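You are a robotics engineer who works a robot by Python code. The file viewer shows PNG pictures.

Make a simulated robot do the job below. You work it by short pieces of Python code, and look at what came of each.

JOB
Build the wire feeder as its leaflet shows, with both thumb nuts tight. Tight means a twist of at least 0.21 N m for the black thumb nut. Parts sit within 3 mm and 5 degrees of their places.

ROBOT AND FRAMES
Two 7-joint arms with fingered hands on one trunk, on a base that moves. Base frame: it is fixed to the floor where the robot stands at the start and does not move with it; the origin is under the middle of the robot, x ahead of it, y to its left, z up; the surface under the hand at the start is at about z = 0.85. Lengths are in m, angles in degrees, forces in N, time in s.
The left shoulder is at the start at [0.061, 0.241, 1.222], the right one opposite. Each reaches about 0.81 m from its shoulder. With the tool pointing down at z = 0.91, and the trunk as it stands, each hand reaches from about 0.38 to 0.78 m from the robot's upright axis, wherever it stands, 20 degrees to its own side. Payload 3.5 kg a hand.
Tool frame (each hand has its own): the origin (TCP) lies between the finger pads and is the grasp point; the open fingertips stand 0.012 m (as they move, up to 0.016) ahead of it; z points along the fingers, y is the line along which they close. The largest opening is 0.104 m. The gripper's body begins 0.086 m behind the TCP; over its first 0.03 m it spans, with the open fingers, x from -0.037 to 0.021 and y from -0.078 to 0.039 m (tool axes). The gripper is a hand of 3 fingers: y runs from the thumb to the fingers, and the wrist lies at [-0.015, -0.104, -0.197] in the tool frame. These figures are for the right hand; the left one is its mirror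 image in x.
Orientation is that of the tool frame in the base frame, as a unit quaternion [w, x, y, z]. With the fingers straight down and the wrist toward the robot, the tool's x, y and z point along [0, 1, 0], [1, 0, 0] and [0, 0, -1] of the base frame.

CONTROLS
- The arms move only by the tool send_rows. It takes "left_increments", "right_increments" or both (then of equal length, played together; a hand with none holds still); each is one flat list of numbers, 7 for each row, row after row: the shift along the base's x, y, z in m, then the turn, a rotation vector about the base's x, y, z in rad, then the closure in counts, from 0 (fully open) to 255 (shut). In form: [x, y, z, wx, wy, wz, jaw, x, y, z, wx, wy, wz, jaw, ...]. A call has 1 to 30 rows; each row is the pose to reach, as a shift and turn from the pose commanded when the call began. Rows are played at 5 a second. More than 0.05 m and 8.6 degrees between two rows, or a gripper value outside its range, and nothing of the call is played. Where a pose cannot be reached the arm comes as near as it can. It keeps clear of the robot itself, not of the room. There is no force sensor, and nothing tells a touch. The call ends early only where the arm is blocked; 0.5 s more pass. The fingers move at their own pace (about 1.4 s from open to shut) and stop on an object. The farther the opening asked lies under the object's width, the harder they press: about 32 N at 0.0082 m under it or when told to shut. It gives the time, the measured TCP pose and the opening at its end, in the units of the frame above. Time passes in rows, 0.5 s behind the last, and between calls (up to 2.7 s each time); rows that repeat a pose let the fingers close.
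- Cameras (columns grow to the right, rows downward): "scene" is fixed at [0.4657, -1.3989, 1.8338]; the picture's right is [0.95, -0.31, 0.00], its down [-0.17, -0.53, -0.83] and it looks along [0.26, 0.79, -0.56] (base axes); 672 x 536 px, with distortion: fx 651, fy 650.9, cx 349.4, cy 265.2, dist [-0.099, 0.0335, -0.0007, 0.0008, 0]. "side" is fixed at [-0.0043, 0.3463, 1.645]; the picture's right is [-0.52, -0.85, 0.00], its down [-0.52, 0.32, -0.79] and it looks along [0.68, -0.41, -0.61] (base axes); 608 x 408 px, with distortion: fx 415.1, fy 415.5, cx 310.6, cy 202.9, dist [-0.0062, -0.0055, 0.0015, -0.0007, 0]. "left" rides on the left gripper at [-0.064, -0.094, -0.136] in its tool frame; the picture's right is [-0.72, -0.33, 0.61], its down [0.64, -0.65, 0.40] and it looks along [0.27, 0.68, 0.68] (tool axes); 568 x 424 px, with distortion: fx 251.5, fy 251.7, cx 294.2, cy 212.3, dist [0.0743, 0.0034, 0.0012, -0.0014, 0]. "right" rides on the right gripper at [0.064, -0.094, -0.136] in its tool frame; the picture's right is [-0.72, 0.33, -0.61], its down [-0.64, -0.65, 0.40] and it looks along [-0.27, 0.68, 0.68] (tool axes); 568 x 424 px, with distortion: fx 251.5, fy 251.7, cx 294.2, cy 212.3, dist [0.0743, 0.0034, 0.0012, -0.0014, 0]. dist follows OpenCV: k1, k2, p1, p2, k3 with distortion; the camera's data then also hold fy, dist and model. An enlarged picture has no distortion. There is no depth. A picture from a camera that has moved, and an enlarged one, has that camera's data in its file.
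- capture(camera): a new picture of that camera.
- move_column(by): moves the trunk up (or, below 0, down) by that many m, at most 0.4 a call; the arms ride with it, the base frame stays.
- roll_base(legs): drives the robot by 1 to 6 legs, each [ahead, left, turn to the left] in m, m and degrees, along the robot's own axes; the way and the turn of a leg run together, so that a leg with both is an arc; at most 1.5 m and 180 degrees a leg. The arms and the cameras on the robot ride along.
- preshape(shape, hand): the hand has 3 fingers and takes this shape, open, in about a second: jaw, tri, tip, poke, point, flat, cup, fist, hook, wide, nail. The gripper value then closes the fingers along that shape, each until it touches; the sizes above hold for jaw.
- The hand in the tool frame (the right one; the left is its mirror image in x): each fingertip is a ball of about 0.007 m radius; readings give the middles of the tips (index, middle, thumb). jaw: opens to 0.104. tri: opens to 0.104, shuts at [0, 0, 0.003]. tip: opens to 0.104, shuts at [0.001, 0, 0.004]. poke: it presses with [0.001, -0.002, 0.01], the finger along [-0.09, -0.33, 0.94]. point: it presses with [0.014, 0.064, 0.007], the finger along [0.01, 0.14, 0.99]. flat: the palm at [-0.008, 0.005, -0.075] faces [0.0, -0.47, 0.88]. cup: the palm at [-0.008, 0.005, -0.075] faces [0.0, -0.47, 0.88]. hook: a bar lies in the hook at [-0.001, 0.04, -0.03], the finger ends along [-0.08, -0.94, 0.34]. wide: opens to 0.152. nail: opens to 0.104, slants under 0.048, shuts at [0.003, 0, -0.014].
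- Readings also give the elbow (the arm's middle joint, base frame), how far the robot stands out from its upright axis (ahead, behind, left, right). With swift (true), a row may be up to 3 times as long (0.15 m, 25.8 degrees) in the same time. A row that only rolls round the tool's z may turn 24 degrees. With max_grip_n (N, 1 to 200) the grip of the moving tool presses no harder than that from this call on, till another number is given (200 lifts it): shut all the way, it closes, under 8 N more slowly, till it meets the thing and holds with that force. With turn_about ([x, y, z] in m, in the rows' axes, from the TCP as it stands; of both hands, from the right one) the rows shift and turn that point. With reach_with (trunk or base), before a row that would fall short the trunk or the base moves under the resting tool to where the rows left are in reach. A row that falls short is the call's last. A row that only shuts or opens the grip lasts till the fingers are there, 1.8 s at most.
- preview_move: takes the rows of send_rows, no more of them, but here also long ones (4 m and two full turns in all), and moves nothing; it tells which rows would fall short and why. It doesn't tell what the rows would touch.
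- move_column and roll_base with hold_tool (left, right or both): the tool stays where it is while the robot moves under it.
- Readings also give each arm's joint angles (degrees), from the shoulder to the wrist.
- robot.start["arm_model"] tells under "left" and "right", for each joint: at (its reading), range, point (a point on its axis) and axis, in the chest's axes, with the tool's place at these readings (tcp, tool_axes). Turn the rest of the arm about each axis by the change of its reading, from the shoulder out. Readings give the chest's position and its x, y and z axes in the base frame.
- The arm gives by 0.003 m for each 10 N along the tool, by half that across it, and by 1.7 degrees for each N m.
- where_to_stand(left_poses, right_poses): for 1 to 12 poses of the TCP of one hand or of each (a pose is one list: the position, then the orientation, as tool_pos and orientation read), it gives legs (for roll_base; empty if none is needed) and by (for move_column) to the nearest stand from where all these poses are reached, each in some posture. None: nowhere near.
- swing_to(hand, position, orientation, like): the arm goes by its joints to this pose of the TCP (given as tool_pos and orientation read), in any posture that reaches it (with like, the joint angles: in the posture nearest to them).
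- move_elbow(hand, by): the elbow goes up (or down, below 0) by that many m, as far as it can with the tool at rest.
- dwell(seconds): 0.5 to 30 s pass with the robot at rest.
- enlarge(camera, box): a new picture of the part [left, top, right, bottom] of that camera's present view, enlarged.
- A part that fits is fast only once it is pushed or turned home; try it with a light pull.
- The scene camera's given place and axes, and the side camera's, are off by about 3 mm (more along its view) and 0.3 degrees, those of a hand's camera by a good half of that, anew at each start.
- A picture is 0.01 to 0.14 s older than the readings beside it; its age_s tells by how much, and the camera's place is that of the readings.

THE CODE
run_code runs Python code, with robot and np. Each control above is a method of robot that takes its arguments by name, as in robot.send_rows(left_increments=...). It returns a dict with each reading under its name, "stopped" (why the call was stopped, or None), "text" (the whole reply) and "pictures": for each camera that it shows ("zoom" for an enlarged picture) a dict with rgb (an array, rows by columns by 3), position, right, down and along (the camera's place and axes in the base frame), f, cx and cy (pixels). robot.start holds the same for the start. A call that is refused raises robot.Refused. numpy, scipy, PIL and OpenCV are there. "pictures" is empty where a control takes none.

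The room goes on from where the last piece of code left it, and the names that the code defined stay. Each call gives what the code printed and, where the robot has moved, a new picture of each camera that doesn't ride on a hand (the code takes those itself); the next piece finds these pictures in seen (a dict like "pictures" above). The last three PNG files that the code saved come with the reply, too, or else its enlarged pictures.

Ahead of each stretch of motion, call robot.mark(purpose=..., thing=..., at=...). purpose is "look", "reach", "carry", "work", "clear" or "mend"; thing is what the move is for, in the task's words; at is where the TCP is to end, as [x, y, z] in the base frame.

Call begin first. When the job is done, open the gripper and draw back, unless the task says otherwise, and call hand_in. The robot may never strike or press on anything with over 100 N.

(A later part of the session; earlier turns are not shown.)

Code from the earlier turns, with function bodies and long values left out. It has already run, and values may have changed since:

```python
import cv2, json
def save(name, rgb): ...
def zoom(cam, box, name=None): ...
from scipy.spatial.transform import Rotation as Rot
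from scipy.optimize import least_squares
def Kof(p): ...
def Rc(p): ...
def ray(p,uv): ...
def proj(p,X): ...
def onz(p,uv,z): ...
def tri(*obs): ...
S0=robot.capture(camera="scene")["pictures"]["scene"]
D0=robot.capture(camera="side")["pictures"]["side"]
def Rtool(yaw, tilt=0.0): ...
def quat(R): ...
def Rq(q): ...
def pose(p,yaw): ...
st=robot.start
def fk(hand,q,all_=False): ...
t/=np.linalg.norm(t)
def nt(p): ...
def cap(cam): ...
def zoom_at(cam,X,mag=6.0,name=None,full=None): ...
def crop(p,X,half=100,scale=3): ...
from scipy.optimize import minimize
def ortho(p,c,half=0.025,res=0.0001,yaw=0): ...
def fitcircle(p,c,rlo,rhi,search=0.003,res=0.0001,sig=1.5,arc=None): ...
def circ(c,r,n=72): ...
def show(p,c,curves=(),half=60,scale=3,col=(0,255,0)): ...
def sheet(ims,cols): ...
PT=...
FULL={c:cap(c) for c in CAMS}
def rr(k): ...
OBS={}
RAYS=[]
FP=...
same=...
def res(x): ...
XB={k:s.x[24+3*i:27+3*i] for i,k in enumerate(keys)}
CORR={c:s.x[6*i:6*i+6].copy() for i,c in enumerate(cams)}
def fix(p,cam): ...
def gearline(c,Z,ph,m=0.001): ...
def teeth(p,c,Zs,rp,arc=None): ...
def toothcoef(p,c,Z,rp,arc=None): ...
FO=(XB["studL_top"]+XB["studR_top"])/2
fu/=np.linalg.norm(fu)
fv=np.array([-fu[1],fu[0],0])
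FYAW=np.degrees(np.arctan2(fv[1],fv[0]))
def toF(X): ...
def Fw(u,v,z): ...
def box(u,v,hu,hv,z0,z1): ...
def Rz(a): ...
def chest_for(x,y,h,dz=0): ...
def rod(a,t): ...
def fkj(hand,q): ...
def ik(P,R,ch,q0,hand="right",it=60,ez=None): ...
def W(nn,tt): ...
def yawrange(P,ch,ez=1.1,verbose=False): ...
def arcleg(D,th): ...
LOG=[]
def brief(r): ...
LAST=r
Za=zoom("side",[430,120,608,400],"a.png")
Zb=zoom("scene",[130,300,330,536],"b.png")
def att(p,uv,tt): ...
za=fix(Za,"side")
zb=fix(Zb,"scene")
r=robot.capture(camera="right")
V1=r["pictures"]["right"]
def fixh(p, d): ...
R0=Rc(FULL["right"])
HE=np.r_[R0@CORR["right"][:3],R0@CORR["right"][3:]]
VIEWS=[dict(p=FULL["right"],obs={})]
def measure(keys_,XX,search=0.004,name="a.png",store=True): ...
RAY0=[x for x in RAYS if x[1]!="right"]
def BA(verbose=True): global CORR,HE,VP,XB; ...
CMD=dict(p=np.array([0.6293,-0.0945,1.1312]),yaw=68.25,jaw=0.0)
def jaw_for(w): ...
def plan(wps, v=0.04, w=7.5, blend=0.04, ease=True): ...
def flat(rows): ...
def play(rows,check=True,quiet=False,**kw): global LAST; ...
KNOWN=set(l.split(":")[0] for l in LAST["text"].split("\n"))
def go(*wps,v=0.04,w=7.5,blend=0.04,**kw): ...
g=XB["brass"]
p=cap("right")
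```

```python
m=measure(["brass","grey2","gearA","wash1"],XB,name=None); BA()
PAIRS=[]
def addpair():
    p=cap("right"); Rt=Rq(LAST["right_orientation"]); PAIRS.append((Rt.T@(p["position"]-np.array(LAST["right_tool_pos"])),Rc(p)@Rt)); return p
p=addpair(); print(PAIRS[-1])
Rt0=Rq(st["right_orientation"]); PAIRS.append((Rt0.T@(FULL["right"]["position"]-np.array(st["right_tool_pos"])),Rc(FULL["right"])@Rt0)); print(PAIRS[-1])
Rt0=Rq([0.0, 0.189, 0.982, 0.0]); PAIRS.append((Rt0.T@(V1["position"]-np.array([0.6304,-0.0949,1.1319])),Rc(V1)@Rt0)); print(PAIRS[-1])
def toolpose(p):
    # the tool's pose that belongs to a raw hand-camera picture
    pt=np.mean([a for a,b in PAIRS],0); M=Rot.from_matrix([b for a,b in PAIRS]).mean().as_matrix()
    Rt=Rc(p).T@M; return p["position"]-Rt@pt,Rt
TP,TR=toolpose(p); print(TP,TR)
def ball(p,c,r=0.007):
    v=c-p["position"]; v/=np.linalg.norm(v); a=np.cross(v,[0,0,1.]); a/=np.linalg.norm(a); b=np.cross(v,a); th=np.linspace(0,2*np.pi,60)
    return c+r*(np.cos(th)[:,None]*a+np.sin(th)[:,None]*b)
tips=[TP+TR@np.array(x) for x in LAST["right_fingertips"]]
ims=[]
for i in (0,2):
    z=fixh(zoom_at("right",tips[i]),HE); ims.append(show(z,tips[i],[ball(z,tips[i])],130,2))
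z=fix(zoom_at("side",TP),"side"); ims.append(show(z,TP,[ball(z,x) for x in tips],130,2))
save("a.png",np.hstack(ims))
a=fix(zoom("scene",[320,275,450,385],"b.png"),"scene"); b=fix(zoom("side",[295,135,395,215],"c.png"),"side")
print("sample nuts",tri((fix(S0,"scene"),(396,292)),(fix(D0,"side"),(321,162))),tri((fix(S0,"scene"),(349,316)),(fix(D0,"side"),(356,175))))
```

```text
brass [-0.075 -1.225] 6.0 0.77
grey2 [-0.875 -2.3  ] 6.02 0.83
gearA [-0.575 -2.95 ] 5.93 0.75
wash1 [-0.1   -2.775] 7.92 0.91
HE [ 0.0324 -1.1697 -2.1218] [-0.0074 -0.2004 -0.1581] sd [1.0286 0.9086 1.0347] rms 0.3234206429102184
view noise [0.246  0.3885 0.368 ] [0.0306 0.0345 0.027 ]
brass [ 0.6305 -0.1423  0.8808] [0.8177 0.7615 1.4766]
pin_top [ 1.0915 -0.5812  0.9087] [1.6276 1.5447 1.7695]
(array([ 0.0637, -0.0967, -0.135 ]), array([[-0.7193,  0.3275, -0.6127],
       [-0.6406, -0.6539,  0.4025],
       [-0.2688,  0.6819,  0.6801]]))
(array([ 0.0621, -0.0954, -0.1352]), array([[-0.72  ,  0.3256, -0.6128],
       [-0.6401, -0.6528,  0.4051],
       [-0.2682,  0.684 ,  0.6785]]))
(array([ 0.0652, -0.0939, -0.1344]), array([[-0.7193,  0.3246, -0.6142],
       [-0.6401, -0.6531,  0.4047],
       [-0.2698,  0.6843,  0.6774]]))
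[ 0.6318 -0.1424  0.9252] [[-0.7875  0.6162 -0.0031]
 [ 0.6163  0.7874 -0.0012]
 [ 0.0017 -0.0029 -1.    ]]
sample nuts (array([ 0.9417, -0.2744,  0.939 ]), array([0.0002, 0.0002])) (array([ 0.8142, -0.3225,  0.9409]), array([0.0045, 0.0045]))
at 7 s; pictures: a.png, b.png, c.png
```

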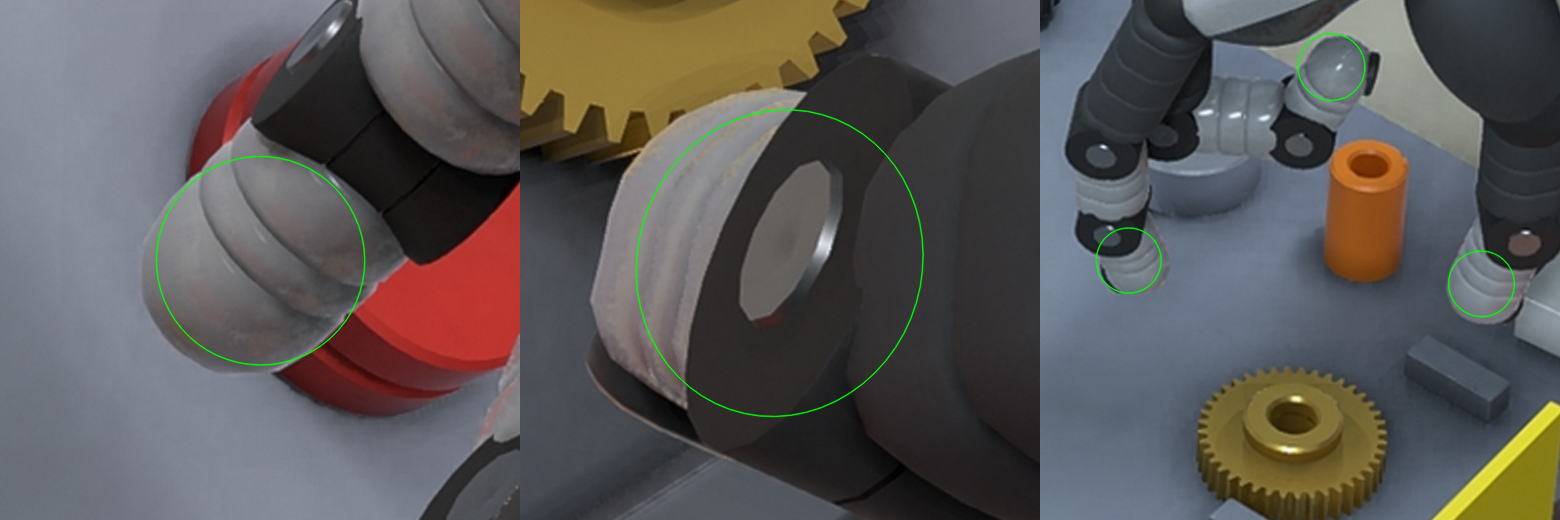

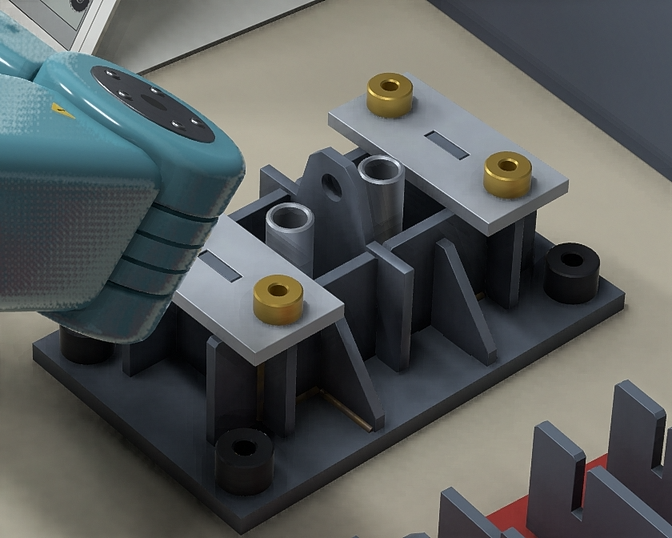

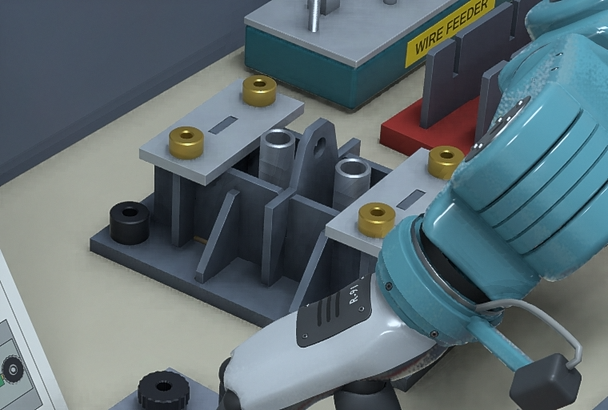

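```python
PNOM=np.array([0.064,-0.0943,-0.1357])
def toolpose(p):
    M=Rot.from_matrix([b for a,b in PAIRS]).mean().as_matrix(); Rt=Rc(p).T@M
    return p["position"]-Rt@PNOM,Rt
def yawof(R): return np.degrees(np.arctan2(R[1,1],R[0,1]))
TP,TR=toolpose(fixh(VIEWS[-1]["p"],VP[-1])); BIAS=TP-CMD["p"]; print(TP,BIAS*1000,yawof(TR))
MAT=XB["brass"][2]-0.015
g=XB["brass"].copy(); g[2]=MAT+0.0083+0.0035
go(dict(p=g-BIAS+[0,0,0.02],v=0.015),dict(p=g-BIAS,v=0.012),blend=0.01)
def look(X,name="a.png",cams=("right","side","scene"),half=130,scale=2,curves=()):
    ims=[];out={}
    for c in cams:
        z=zoom_at(c,X); z=fixh(z,HE) if c=="right" else fix(z,c); out[c]=z
        ims.append(show(z,X,curves,half*(1.6 if c=="right" else 1),scale/(1.6 if c=="right" else 1)))
    save(name,sheet(ims,len(ims))); return out
o=look(XB["brass"],cams=("right","side"),scale=2.6)
```

```text
[ 0.6312 -0.1429  0.9248] [ 1.0356 -0.8487 -0.2061] 51.965875106536984
EXTRA ["right joints allow a turn about the tool's z of: [110.0, -220.0]"]
t 8.4 stop None tcp [0.6307, -0.1404, 0.8777] yaw 51.93 z-ax [-0.0012  0.0025] w 0.0587 elbow [0.7409, -0.4564, 1.0311] q [48.8, 29.9, -59.2, 108.0, 15.7, -93.5, 73.2] base [0.2989, -0.5562, 68.3] chest [0.3168, -0.5176, 1.2237]
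   cmd [ 0.6295 -0.1414  0.8778] 52.0 rows 5 read-cmd [ 1.1899  1.021  -0.141 ] tips [[-0.0004, 0.0369, 0.0042], [-0.0093, -0.0038, -0.0466], [-0.0004, -0.0389, 0.003]]
at 8 s; pictures: scene, side, a.png
```

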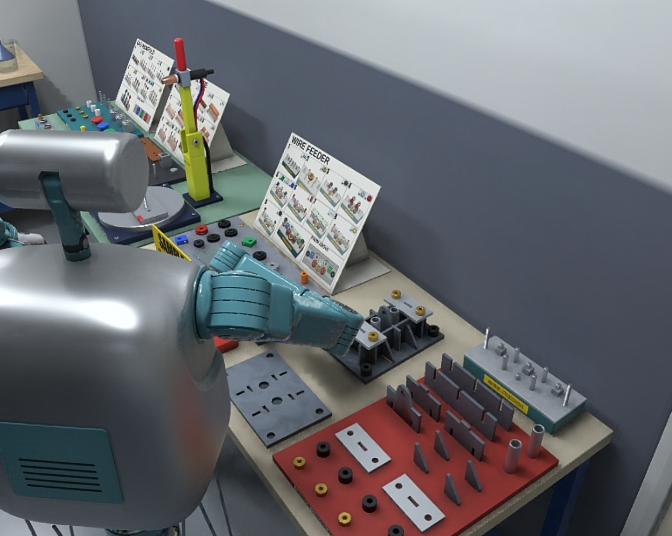

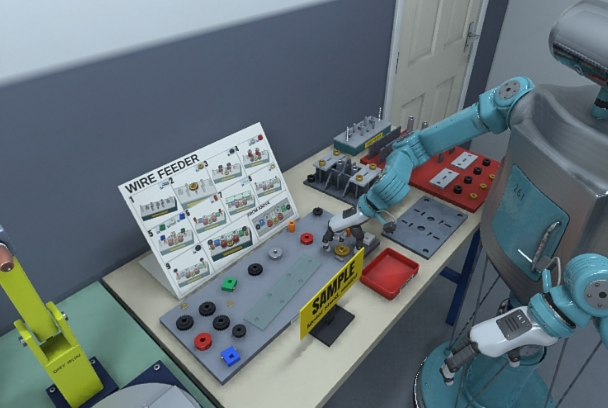

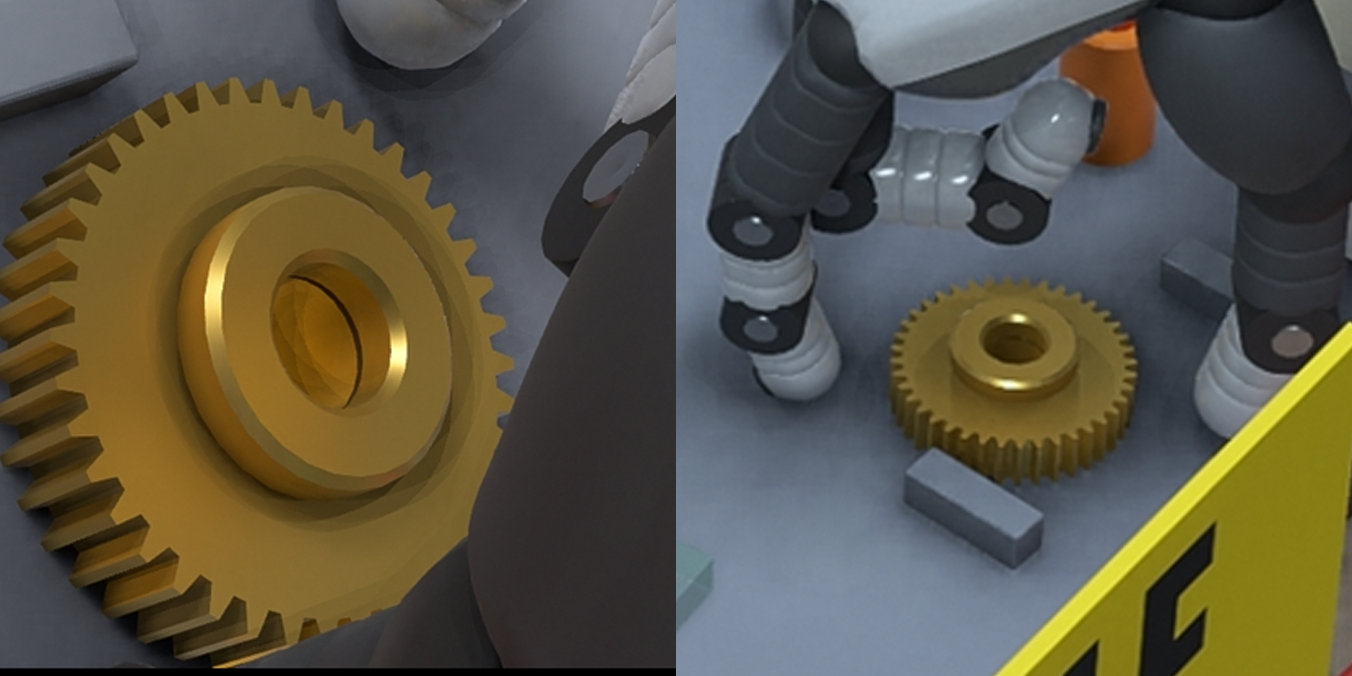

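```python
m=measure(["brass","grey2","gearA"],XB,name=None); addpair()
def grip(jaw=255,n=20,**kw):
    return play(np.array([np.r_[CMD["p"],CMD["yaw"],jaw]]),check=False,max_grip_n=n,**kw)
KNOWN.add("right joints allow a turn about the tool's z of")
grip(255,20)
o=look(XB["brass"],cams=("right","side"),scale=2.6)
```

```text
brass [0.25  0.475] 6.05 0.71
grey2 [-0.05   0.725] 6.08 0.84
gearA [-0.05   0.625] 5.98 0.75
t 9.1 stop None tcp [0.6305, -0.1402, 0.878] yaw 51.93 z-ax [-0.0031  0.0032] w 0.0483 elbow [0.7409, -0.4564, 1.0311] q [48.8, 29.9, -59.2, 108.1, 15.7, -93.5, 73.3] base [0.2989, -0.5562, 68.3] chest [0.3168, -0.5175, 1.2236]
   cmd [ 0.6295 -0.1414  0.8778] 52.0 rows 1 read-cmd [0.9899 1.221  0.159 ] tips [[-0.0011, 0.0312, 0.0041], [-0.0093, -0.0038, -0.0466], [-0.0011, -0.0322, 0.0028]]
at 9 s; pictures: scene, side, a.png
```

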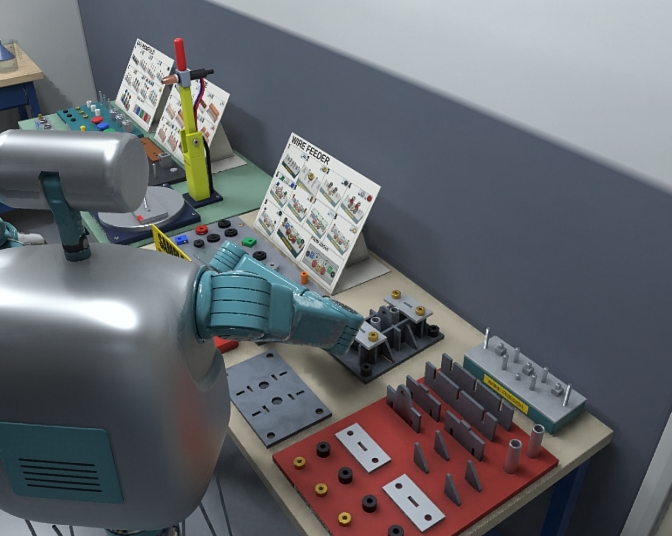

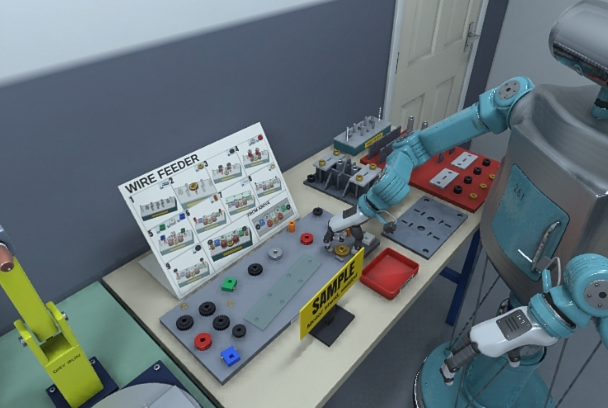

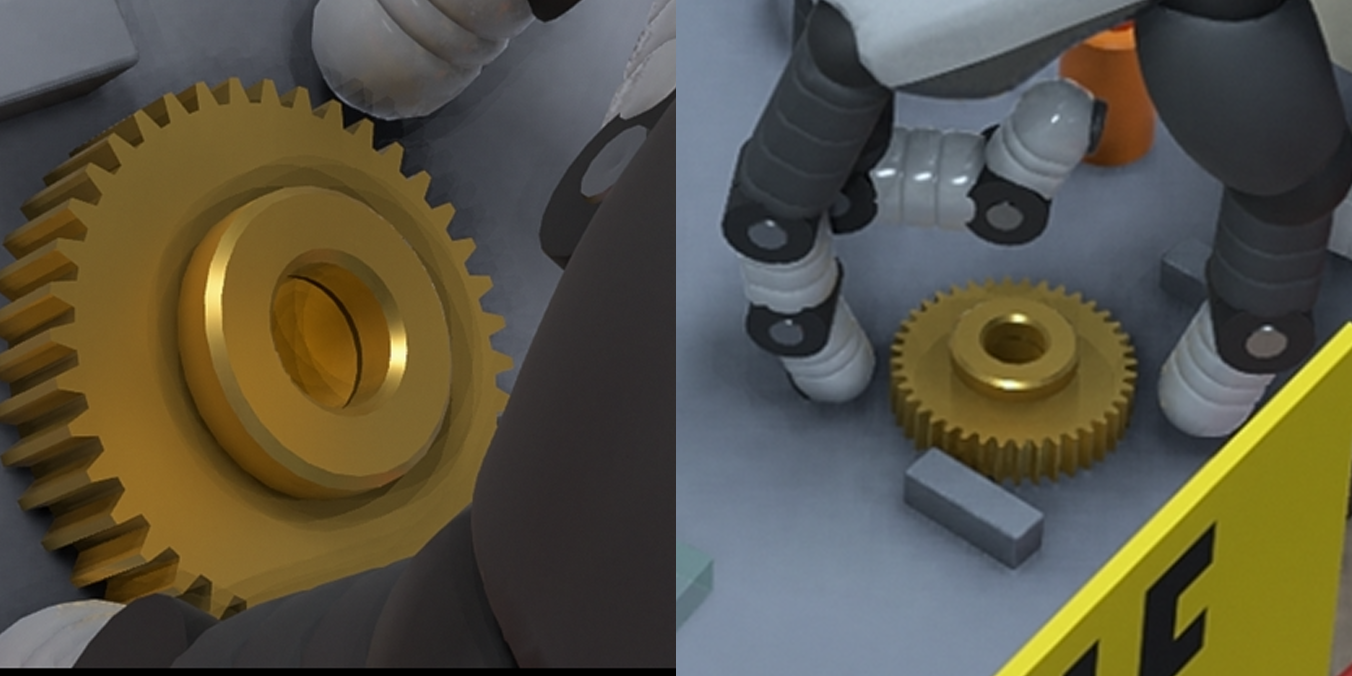

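```python
o=look(XB["brass"],cams=("right","side"),scale=2.6)
pv=robot.preview_move(right_increments=[0,0,0,0,0,0,255]); print(pv["text"])
```

```text
every row is in reach
right fingertips at the last pose, as now bent (base frame): [[0.65, -0.117, 0.874], [0.635, -0.15, 0.925], [0.61, -0.166, 0.875]]
at 9 s; pictures: scene, side, a.png
```

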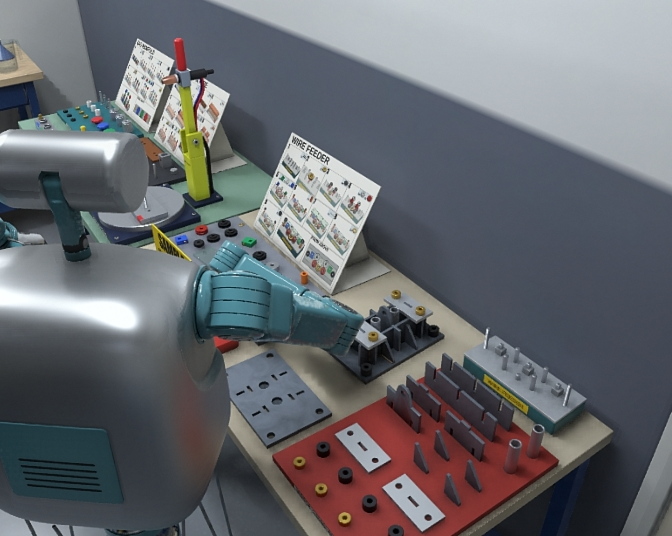

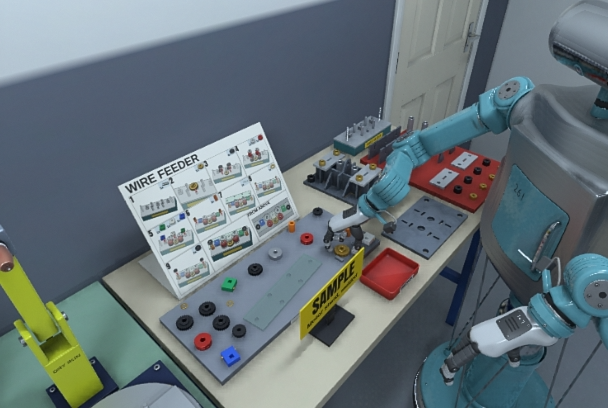

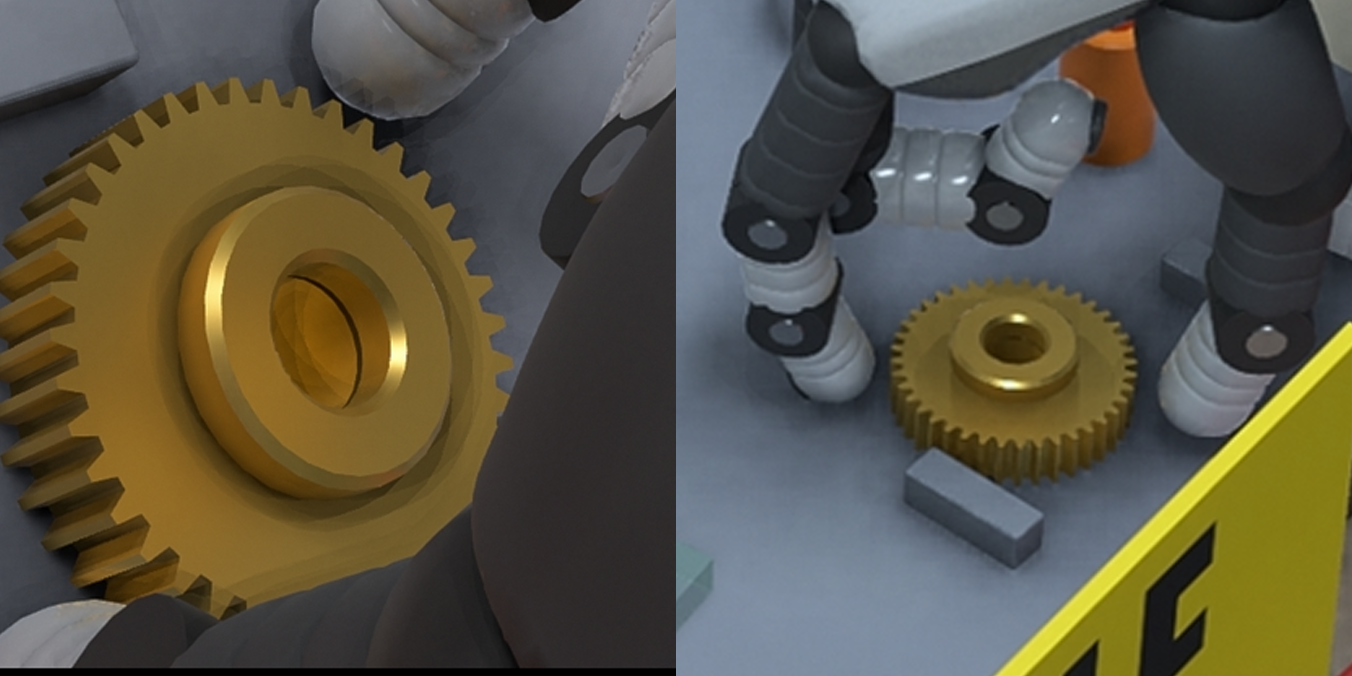

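```python
r=robot.dwell(seconds=0.5); LAST=r; brief(r); print(r["right_fingertips"])
o=look(XB["brass"],cams=("right","side"),scale=2.6)
```

```text
t 9.6 stop None tcp [0.6305, -0.14, 0.8782] yaw 51.83 z-ax [-0.0006  0.0044] w 0.0372 elbow [0.7409, -0.4564, 1.0311] q [48.8, 29.9, -59.2, 108.1, 15.6, -93.5, 73.3] base [0.2989, -0.5562, 68.3] chest [0.3168, -0.5176, 1.2236]
[[-0.0018, 0.0263, 0.0035], [-0.0093, -0.0038, -0.0466], [0.0002, -0.026, 0.0022]]
at 10 s; pictures: scene, side, a.png
```

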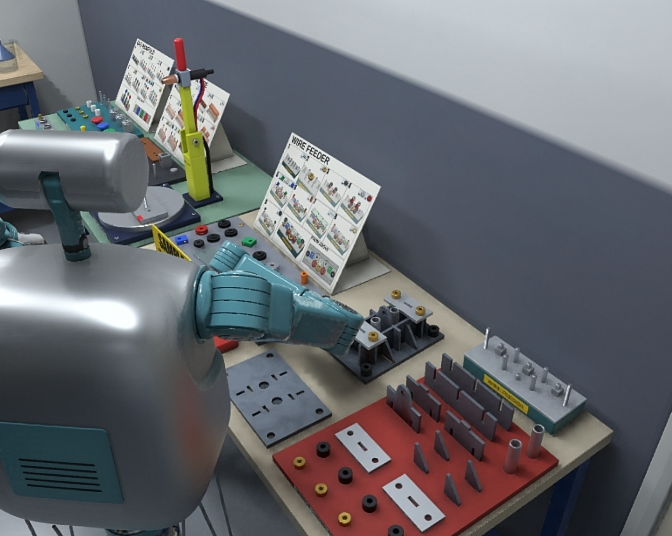

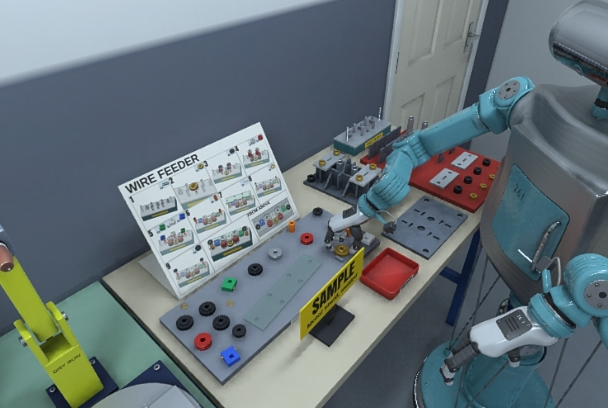

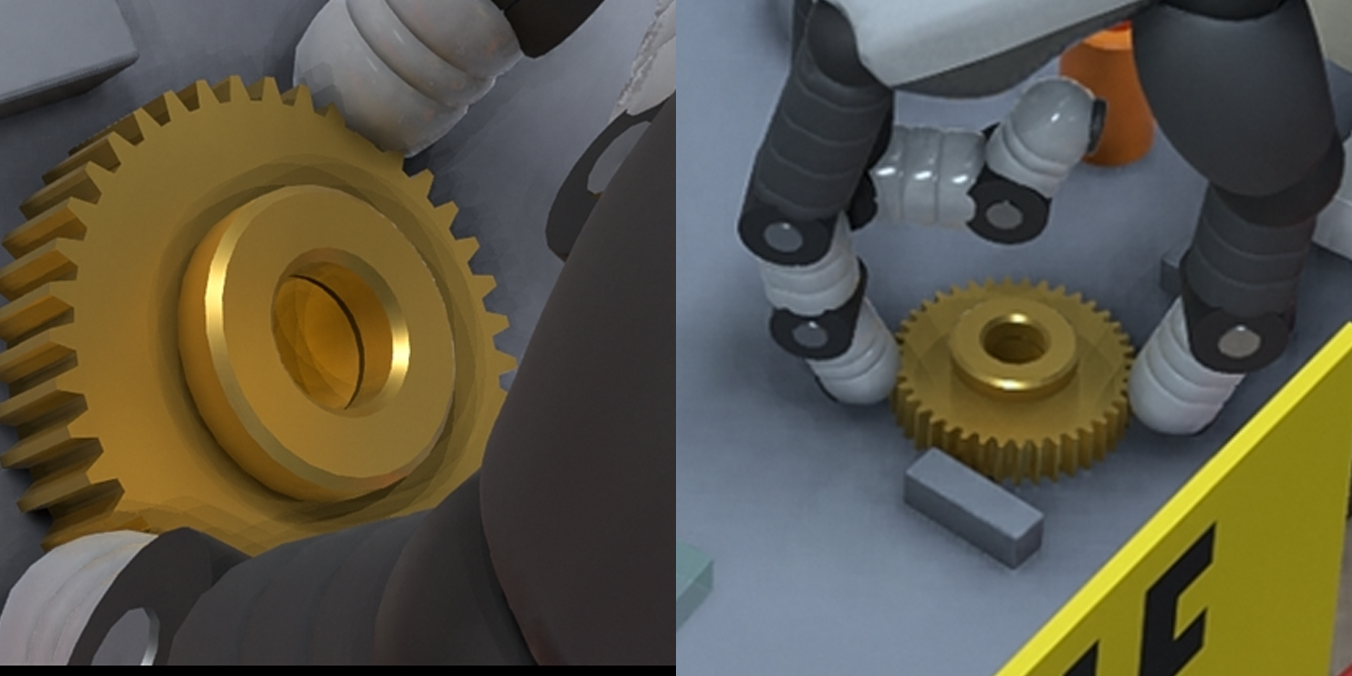

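```python
def setF():
    global FO,fu,fv,FYAW
    FO=(XB["studL_top"]+XB["studR_top"])/2; FO[2]=XB["studL_top"][2]-0.0569
    fu=XB["studR_top"]-XB["studL_top"]; fu[2]=0; fu/=np.linalg.norm(fu); fv=np.array([-fu[1],fu[0],0]); FYAW=np.degrees(np.arctan2(fv[1],fv[0]))
BA(); setF(); print(FO,FYAW)
tgt=Fw(0,-18,12)
robot.mark(purpose="carry",thing="brass gear",at=[float(x) for x in tgt])
p0=CMD["p"].copy(); h=Fw(0,-18,58)-BIAS
go(dict(p=p0+[0,0,0.03],v=0.015),dict(p=[p0[0]+0.02,p0[1]-0.02,1.01],yaw=48),dict(p=[h[0],h[1],1.01],yaw=FYAW-48),dict(p=h,v=0.025),blend=0.05)
p=addpair(); save("b.png",p["rgb"])
o=look(Fw(0,-18,30),cams=("right","scene"),scale=2.6)
```

```text
HE [-0.0135 -1.0689 -2.1394] [ 0.0029 -0.1898 -0.1467] sd [1.0149 0.8906 1.0335] rms 0.3218841112332449
view noise [0.2191 0.3891 0.3025] [0.03   0.0352 0.0337]
brass [ 0.6305 -0.1422  0.881 ] [0.7966 0.7404 1.4327]
pin_top [ 1.0914 -0.581   0.9088] [1.5828 1.5006 1.7377]
[ 1.1085 -0.5754  0.8943] 18.426268452822494
t 14.8 stop None tcp [1.0914, -0.5805, 0.9539] yaw -29.33 z-ax [0.0035 0.002 ] w 0.0001 elbow [0.8169, -0.7288, 1.263] q [50.3, 104.7, -70.6, 89.3, 61.0, -64.9, 99.6] base [0.2989, -0.5562, 68.3] chest [0.3169, -0.5172, 1.2228]
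   cmd [ 1.0903 -0.5802  0.9525] -29.57 rows 23 read-cmd [ 1.0605 -0.2608  1.3585] tips [[0.0025, 0.0044, 0.0036], [-0.0089, -0.0029, -0.054], [-0.0026, -0.0044, 0.0029]]
at 15 s; pictures: scene, side, b.png, a.png
```

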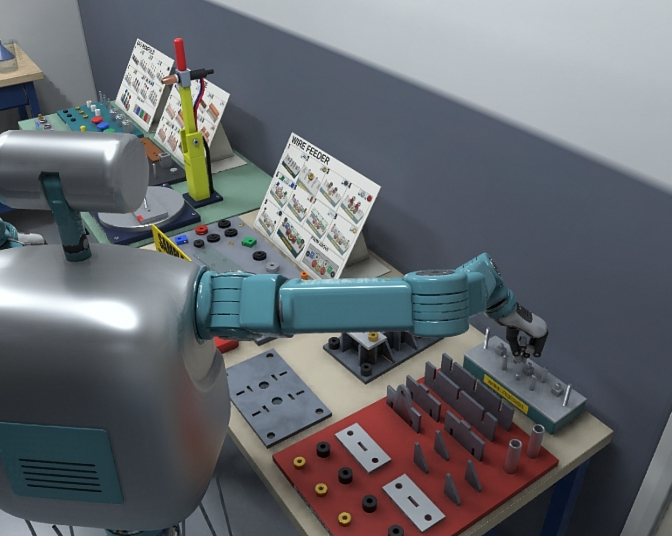

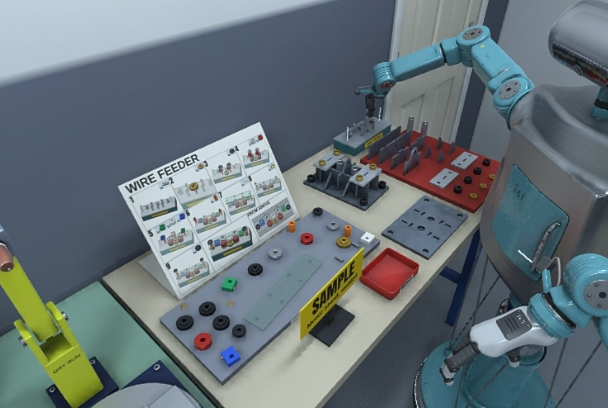

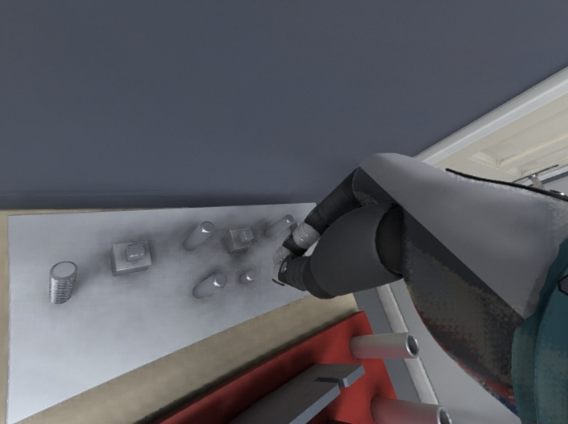

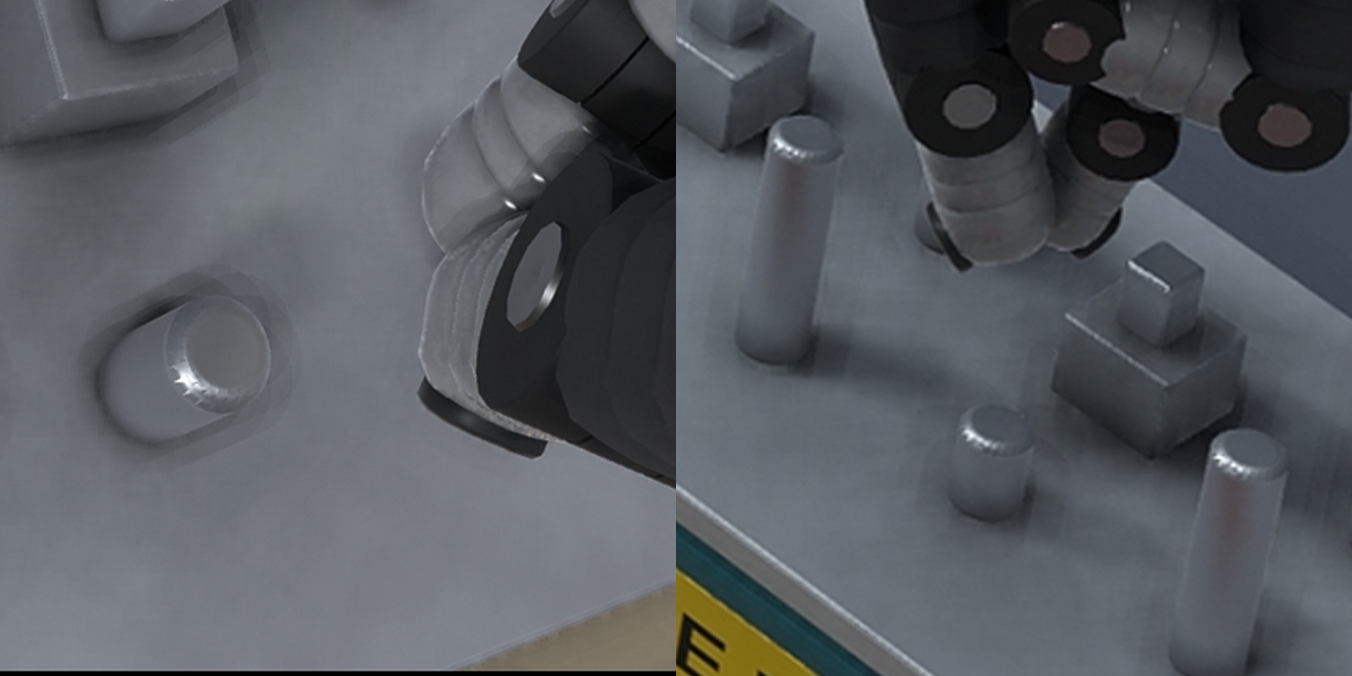

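```python
_rr=rr
def rr(k):
    if k.startswith("stud"): return (0.0028,0.0036)
    if k.startswith("sh") or k.startswith("pin"): return (0.0034,0.0042)
    return _rr(k)
m=measure(["studL_top","shBL_top","shFL_top","pin_top"],XB,search=0.003,name="a.png")
z=fix(zoom_at("side",XB["brass"]),"side"); save("b.png",np.hstack([show(z,XB["brass"],[],120,2.6),ortho(z,XB["brass"],0.0624,0.0002)]))
z=fixh(zoom_at("right",XB["studL_top"]-[0,0,0.02]),HE); save("c.png",z["rgb"])
```

```text
studL_top [2.5 1.9] 2.98 0.84
shBL_top [2.8 2.6] 4.2 0.48
shFL_top [2.575 1.7  ] 3.6 0.46
pin_top [2.625 1.025] 4.05 0.43
Traceback (most recent call last):
  File "code36", line 8, in <module>
    z=fix(zoom_at("side",XB["brass"]),"side"); save("b.png",np.hstack([show(z,XB["brass"],[],120,2.6),ortho(z,XB["brass"],0.0624,0.0002)]))
                                                            ~~~~~~~~~^^^^^^^^^^^^^^^^^^^^^^^^^^^^^^^^^^^^^^^^^^^^^^^^^^^^^^^^^^^^^^^^^^^^^
ValueError: all the input array dimensions except for the concatenation axis must match exactly, but along dimension 0, the array at index 0 has size 624 and the array at index 1 has size 623
at 15 s; pictures: a.png
```

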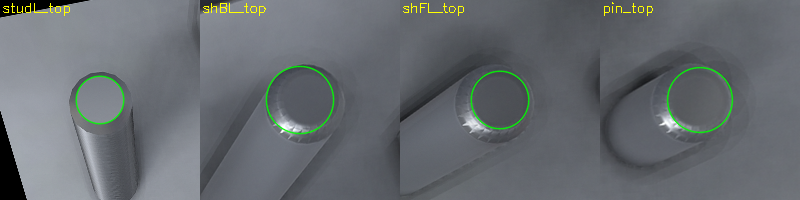

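```python
VIEWS.pop()
z=fix(zoom_at("side",XB["brass"]),"side"); save("b.png",sheet([show(z,XB["brass"],[],120,2.6),ortho(z,XB["brass"],0.0624,0.0002)],2))
class EV:
    def __init__(s,p):
        s.p=p; s.g={}; s.im=np.sqrt(np.asarray(p["rgb"]).astype(np.float32)+4); s.R=Rc(p); s.o=np.array(p["position"])
    def grad(s,sig):
        if sig not in s.g:
            b=cv2.GaussianBlur(s.im,(0,0),sig); s.g[sig]=(cv2.Sobel(b,cv2.CV_32F,1,0,ksize=3)/8*sig,cv2.Sobel(b,cv2.CV_32F,0,1,ksize=3)/8*sig)
        return s.g[sig]
    def pr(s,X):
        Y=(X-s.o)@s.R.T; return Y[:,:2]/Y[:,2:]*s.p["f"]+[s.p["cx"],s.p["cy"]]
    def score(s,curves,sig):
        gx,gy=s.grad(sig); U=[];T=[]
        for c in curves:
            uv=s.pr(np.asarray(c)); U.append((uv[1:]+uv[:-1])/2); T.append(np.diff(uv,axis=0))
        U=np.vstack(U).astype(np.float32); T=np.vstack(T); T/=np.linalg.norm(T,axis=1,keepdims=True)+1e-12
        a=cv2.remap(gx,U[None,:,0],U[None,:,1],cv2.INTER_CUBIC)[0]; b=cv2.remap(gy,U[None,:,0],U[None,:,1],cv2.INTER_CUBIC)[0]
        nrm=np.linalg.norm(a*T[:,1:]-b*T[:,:1],axis=1); tan=np.linalg.norm(a*T[:,:1]+b*T[:,1:],axis=1)
        return np.sqrt(np.maximum(nrm-tan,0)+1e-4).mean()
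def seg(a,b,n=14): return np.linspace(np.array(a,float),np.array(b,float),n)
def arc(c,r,a0,a1,n=24):
    th=np.linspace(a0,a1,n); return np.array(c)+r*np.c_[np.cos(th),np.sin(th),0*th]
def sil(c,r,z0,z1,o,n=14):
    d=(o-c)[:2]; a=np.arctan2(d[1],d[0]); b=np.arccos(r/np.linalg.norm(d))
    out=[]
    for s_ in(-1,1):
        e=np.array(c)+r*np.array([np.cos(a+s_*b),np.sin(a+s_*b),0]); out.append(seg(e+[0,0,z0],e+[0,0,z1],n))
    return out,a,b
def pinmodel(c,o,r=0.005,rt=0.0035,ch=0.0015,L=0.03):
    c=np.array(c); s_,a,b=sil(c,r,-ch,-L,o)
    return [circ(c,rt,36),arc(c-[0,0,ch],r,a-b-0.5,a+b+0.5)]+s_
def efit(evs,model,x0,steps,grid=None,sigs=(3.0,1.5,1.0),prior=None):
    x0=np.array(x0,float); steps=np.array(steps,float)
    def f(x,sig):
        v=-sum(e.score(model(x,e.o),sig) for e in evs)
        return v+(prior(x) if prior else 0)
    x=x0.copy()
    if grid is not None:
        import itertools
        cands=[x0+np.array(d) for d in itertools.product(*grid)]
        x=min(cands,key=lambda c:f(c,sigs[0]))
    for i,sig in enumerate(sigs):
        st_=steps/(1+i)
        r=minimize(lambda y:f(x+y*st_,sig),np.zeros(len(x)),method="Nelder-Mead",options=dict(initial_simplex=np.vstack([np.zeros(len(x)),np.eye(len(x))]),xatol=0.02,fatol=1e-5,maxfev=150*len(x)))
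        x=x+r.x*st_
    return x,-r.fun
ims=[]
for k,L in (("studL_top",0.05),("shBL_top",0.035),("shFL_top",0.035),("pin_top",0.013)):
    z=fixh(zoom_at("right",XB[k]-[0,0,L/3]),HE); e=EV(z); stud=k.startswith("stud")
    md=lambda x,o: pinmodel([x[0],x[1],XB[k][2]],o,x[2],x[3],x[4],L)
    x,s_=efit([e],md,[XB[k][0]+0.0026,XB[k][1]+0.0018]+([0.004,0.003,0.001] if stud else [0.005,0.0035,0.0015]),[0.0004,0.0004,0.0002,0.0002,0.0002])
    print(k,(x[:2]-XB[k][:2])*1000,x[2:]*1000,s_)
    ims.append(show(z,XB[k]-[0,0,L/4],md(x,e.o),130,1.5))
save("a.png",sheet(ims,4))
z=fixh(zoom_at("right",XB["studL_top"]-[0,0,0.02]),HE); save("c.png",z["rgb"])
```

```text
studL_top [2.4904 1.9067] [3.9912 2.9936 1.5357] 0.8252422956367486
shBL_top [3.3134 1.2423] [5.0368 3.7863 1.9735] 0.6673878240189378
shFL_top [2.5556 1.6955] [5.0123 3.6474 1.5875] 0.6471914336607683
pin_top [2.5599 1.4812] [4.998  3.2371 1.6488] 0.5400639241437606
at 15 s; pictures: b.png, a.png, c.png
```

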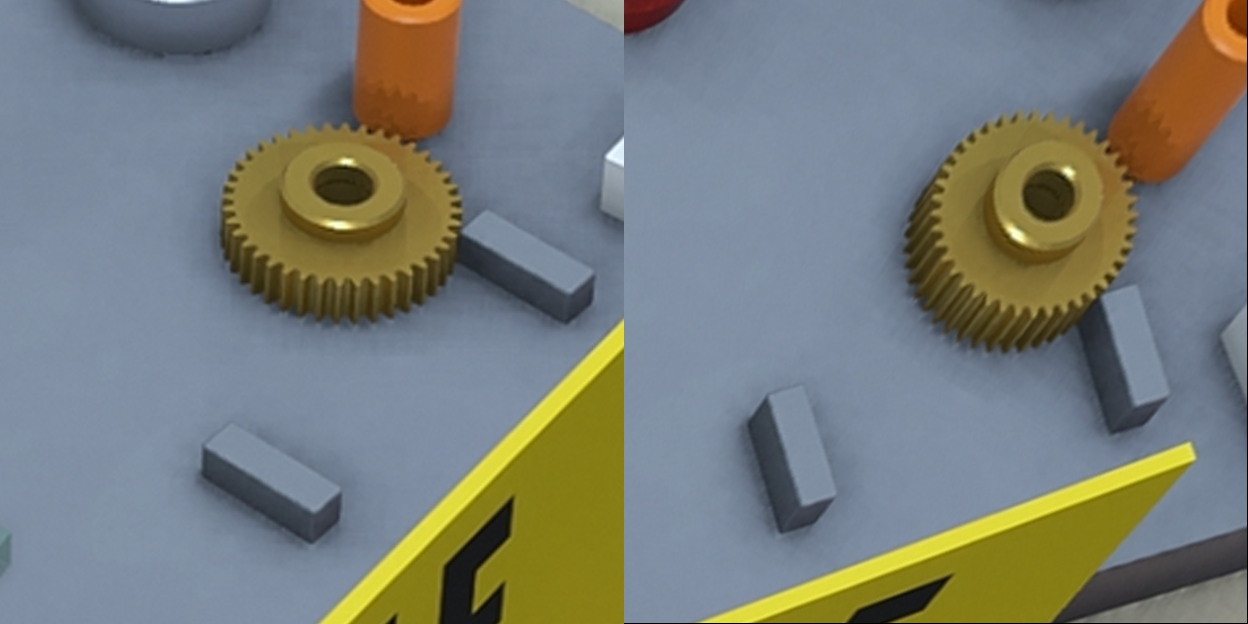

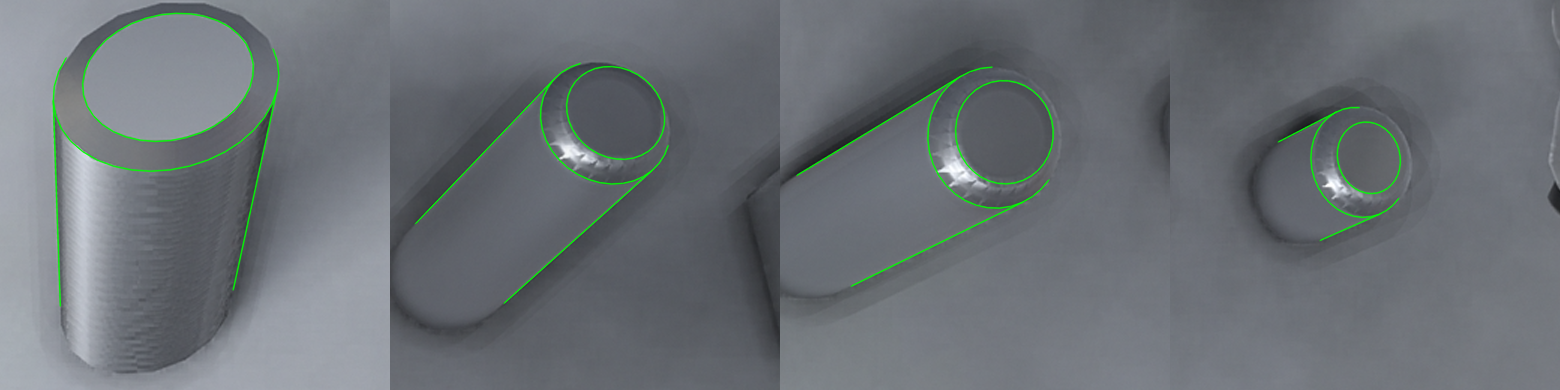

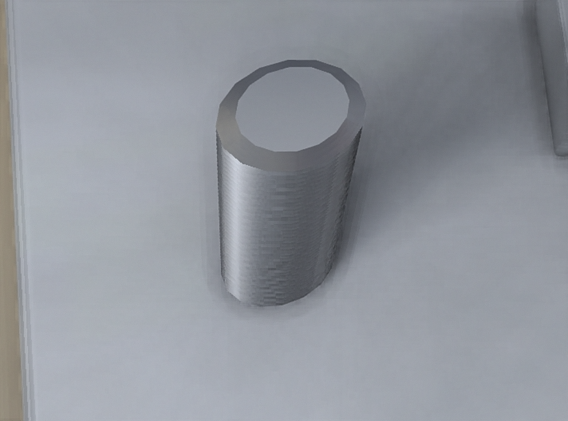

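```python
def pinpar(k): return dict(r=0.004,rt=0.003,ch=0.0015,L=0.045) if k.startswith("stud") else dict(r=0.005,rt=0.0035,ch=0.0015,L=0.012 if k.startswith("pin") else 0.033)
def fitpin(z,k,c0,L=None,search=0.002):
    e=EV(z); pp=pinpar(k)
    if L: pp["L"]=L
    md=lambda x,o: pinmodel([x[0],x[1],c0[2]],o,**pp)
    g=np.arange(-search,search+1e-6,0.0004)
    x,s_=efit([e],md,c0[:2],[0.0003]*2,grid=[g,g],sigs=(2.0,1.0))
    return np.r_[x,c0[2]],s_,md(x,e.o)
obs={}; ims=[]; full=cap("right")
for k in ("studL_top","shBL_top","shFL_top","pin_top"):
    z=fixh(zoom_at("right",XB[k]-[0,0,0.008]),HE); c,s_,cv=fitpin(z,k,XB[k]+[0.0026,0.0017,0])
    v=c-z["position"]; obs[k]=Rc(z)@v/np.linalg.norm(v); print(k,(c-XB[k])*1000,s_); ims.append(show(z,c,cv,100,1.5))
VIEWS.append(dict(p=full,obs=obs))
for k in ("studL_top","shFL_top","pin_top","shFR_top","shBR_top","studR_top"):
    raw=zoom_at("scene",XB[k]); z=fix(raw,"scene"); c,s_,cv=fitpin(z,k,XB[k],search=0.0012)
    print("scene",k,(c-XB[k])*1000,s_); ims.append(show(z,c,cv,30,5))
    RAY0=[x for x in RAY0 if not(x[0]==k and x[1]=="scene")]+[(k,"scene",ray(raw,proj(z,c)),0.0002)]
save("a.png",sheet(ims,5))
BA(); setF(); print(FO,FYAW)
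for k in FP: print(k,toF(XB[k]))
print(LAST["text"])
```

```text
studL_top [2.5024 1.9025 0.    ] 0.8052748149194111
shBL_top [3.0733 1.3899 0.    ] 0.5959813042024018
shFL_top [2.5548 1.6811 0.    ] 0.5976460904313177
pin_top [2.7139 1.1023 0.    ] 0.5470655241642887
scene studL_top [ 0.2655 -0.0723  0.    ] 0.8011561548730055
scene shFL_top [-0.0323 -0.0361  0.    ] 0.697214091439996
scene pin_top [0.1462 0.0431 0.    ] 0.5105471501219945
scene shFR_top [-0.0865 -0.1237  0.    ] 0.6846197956655671
scene shBR_top [ 0.5312 -0.0547  0.    ] 0.5968973315701704
scene studR_top [0.4131 0.0306 0.    ] 0.7743347806272661
HE [ 0.6528 -0.8063 -1.5568] [ 0.0635 -0.225  -0.2059] sd [0.9527 0.7677 0.9688] rms 0.3406891425148299
view noise [0.2748 0.4614 0.3434] [0.034  0.0364 0.0363]
brass [ 0.6315 -0.1421  0.8809] [0.6063 0.581  1.3428]
pin_top [ 1.0935 -0.5805  0.9091] [0.8114 0.8202 1.49  ]
[ 1.1108 -0.5747  0.8944] 18.596579186497127
studL_top [-108.141   -0.      56.9  ]
studL_bot [-107.679     0.1406    0.8763]
studR_top [108.141   -0.      56.9062]
studR_bot [108.6332   0.0668   0.1527]
shBL_top [-38.1309  18.2053  39.2792]
shFL_top [-38.0376 -18.2257  39.2626]
shBR_top [38.0663 18.0748 39.2681]
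shFR_top [ 37.8855 -18.3867  39.267 ]
pin_top [  0.0165 -18.2023  14.6511]
cornerBL [-124.4025   49.9857    0.0531]
cornerBR [124.8623  49.6136   0.0697]
t: 14.8
left_tool_pos: [0.1685, -0.0846, 1.024]
left_orientation: [0.0, 0.189, 0.982, -0.001]
left_width: 0.1039
left_shape: jaw
left_fingertips: [[-0.0057, 0.0579, 0.0039], [0.0109, 0.0594, 0.0034], [0.0005, -0.0591, 0.0025]]
left_joint angles: [21.5, 48.5, 1.4, 143.8, 47.3, -106.6, 38.4]
left_elbow: [-0.0827, -0.2559, 1.0356]
right_tool_pos: [1.0914, -0.5805, 0.9539]
right_orientation: [0.0, 0.863, 0.505, 0.002]
right_width: 0.0001
right_shape: tip
right_fingertips: [[0.0025, 0.0044, 0.0036], [-0.0089, -0.0029, -0.054], [-0.0026, -0.0044, 0.0029]]
right_joint angles: [50.3, 104.7, -70.6, 89.3, 61.0, -64.9, 99.6]
right_elbow: [0.8169, -0.7288, 1.263]
right joints allow a turn about the tool's z of: [80.0, -50.0]
trunk travel left (down, up): [-0.318, 0.436]
robot x, y, heading: [0.2989, -0.5562, 68.3]
stands out: [0.465, 0.24, 0.544, 0.785]
chest position: [0.3169, -0.5172, 1.2228]
chest axes: [[0.3689, 0.9225, -0.1136], [-0.9285, 0.3713, -0.0001], [0.0421, 0.1055, 0.9935]]
at 15 s; pictures: a.png
```

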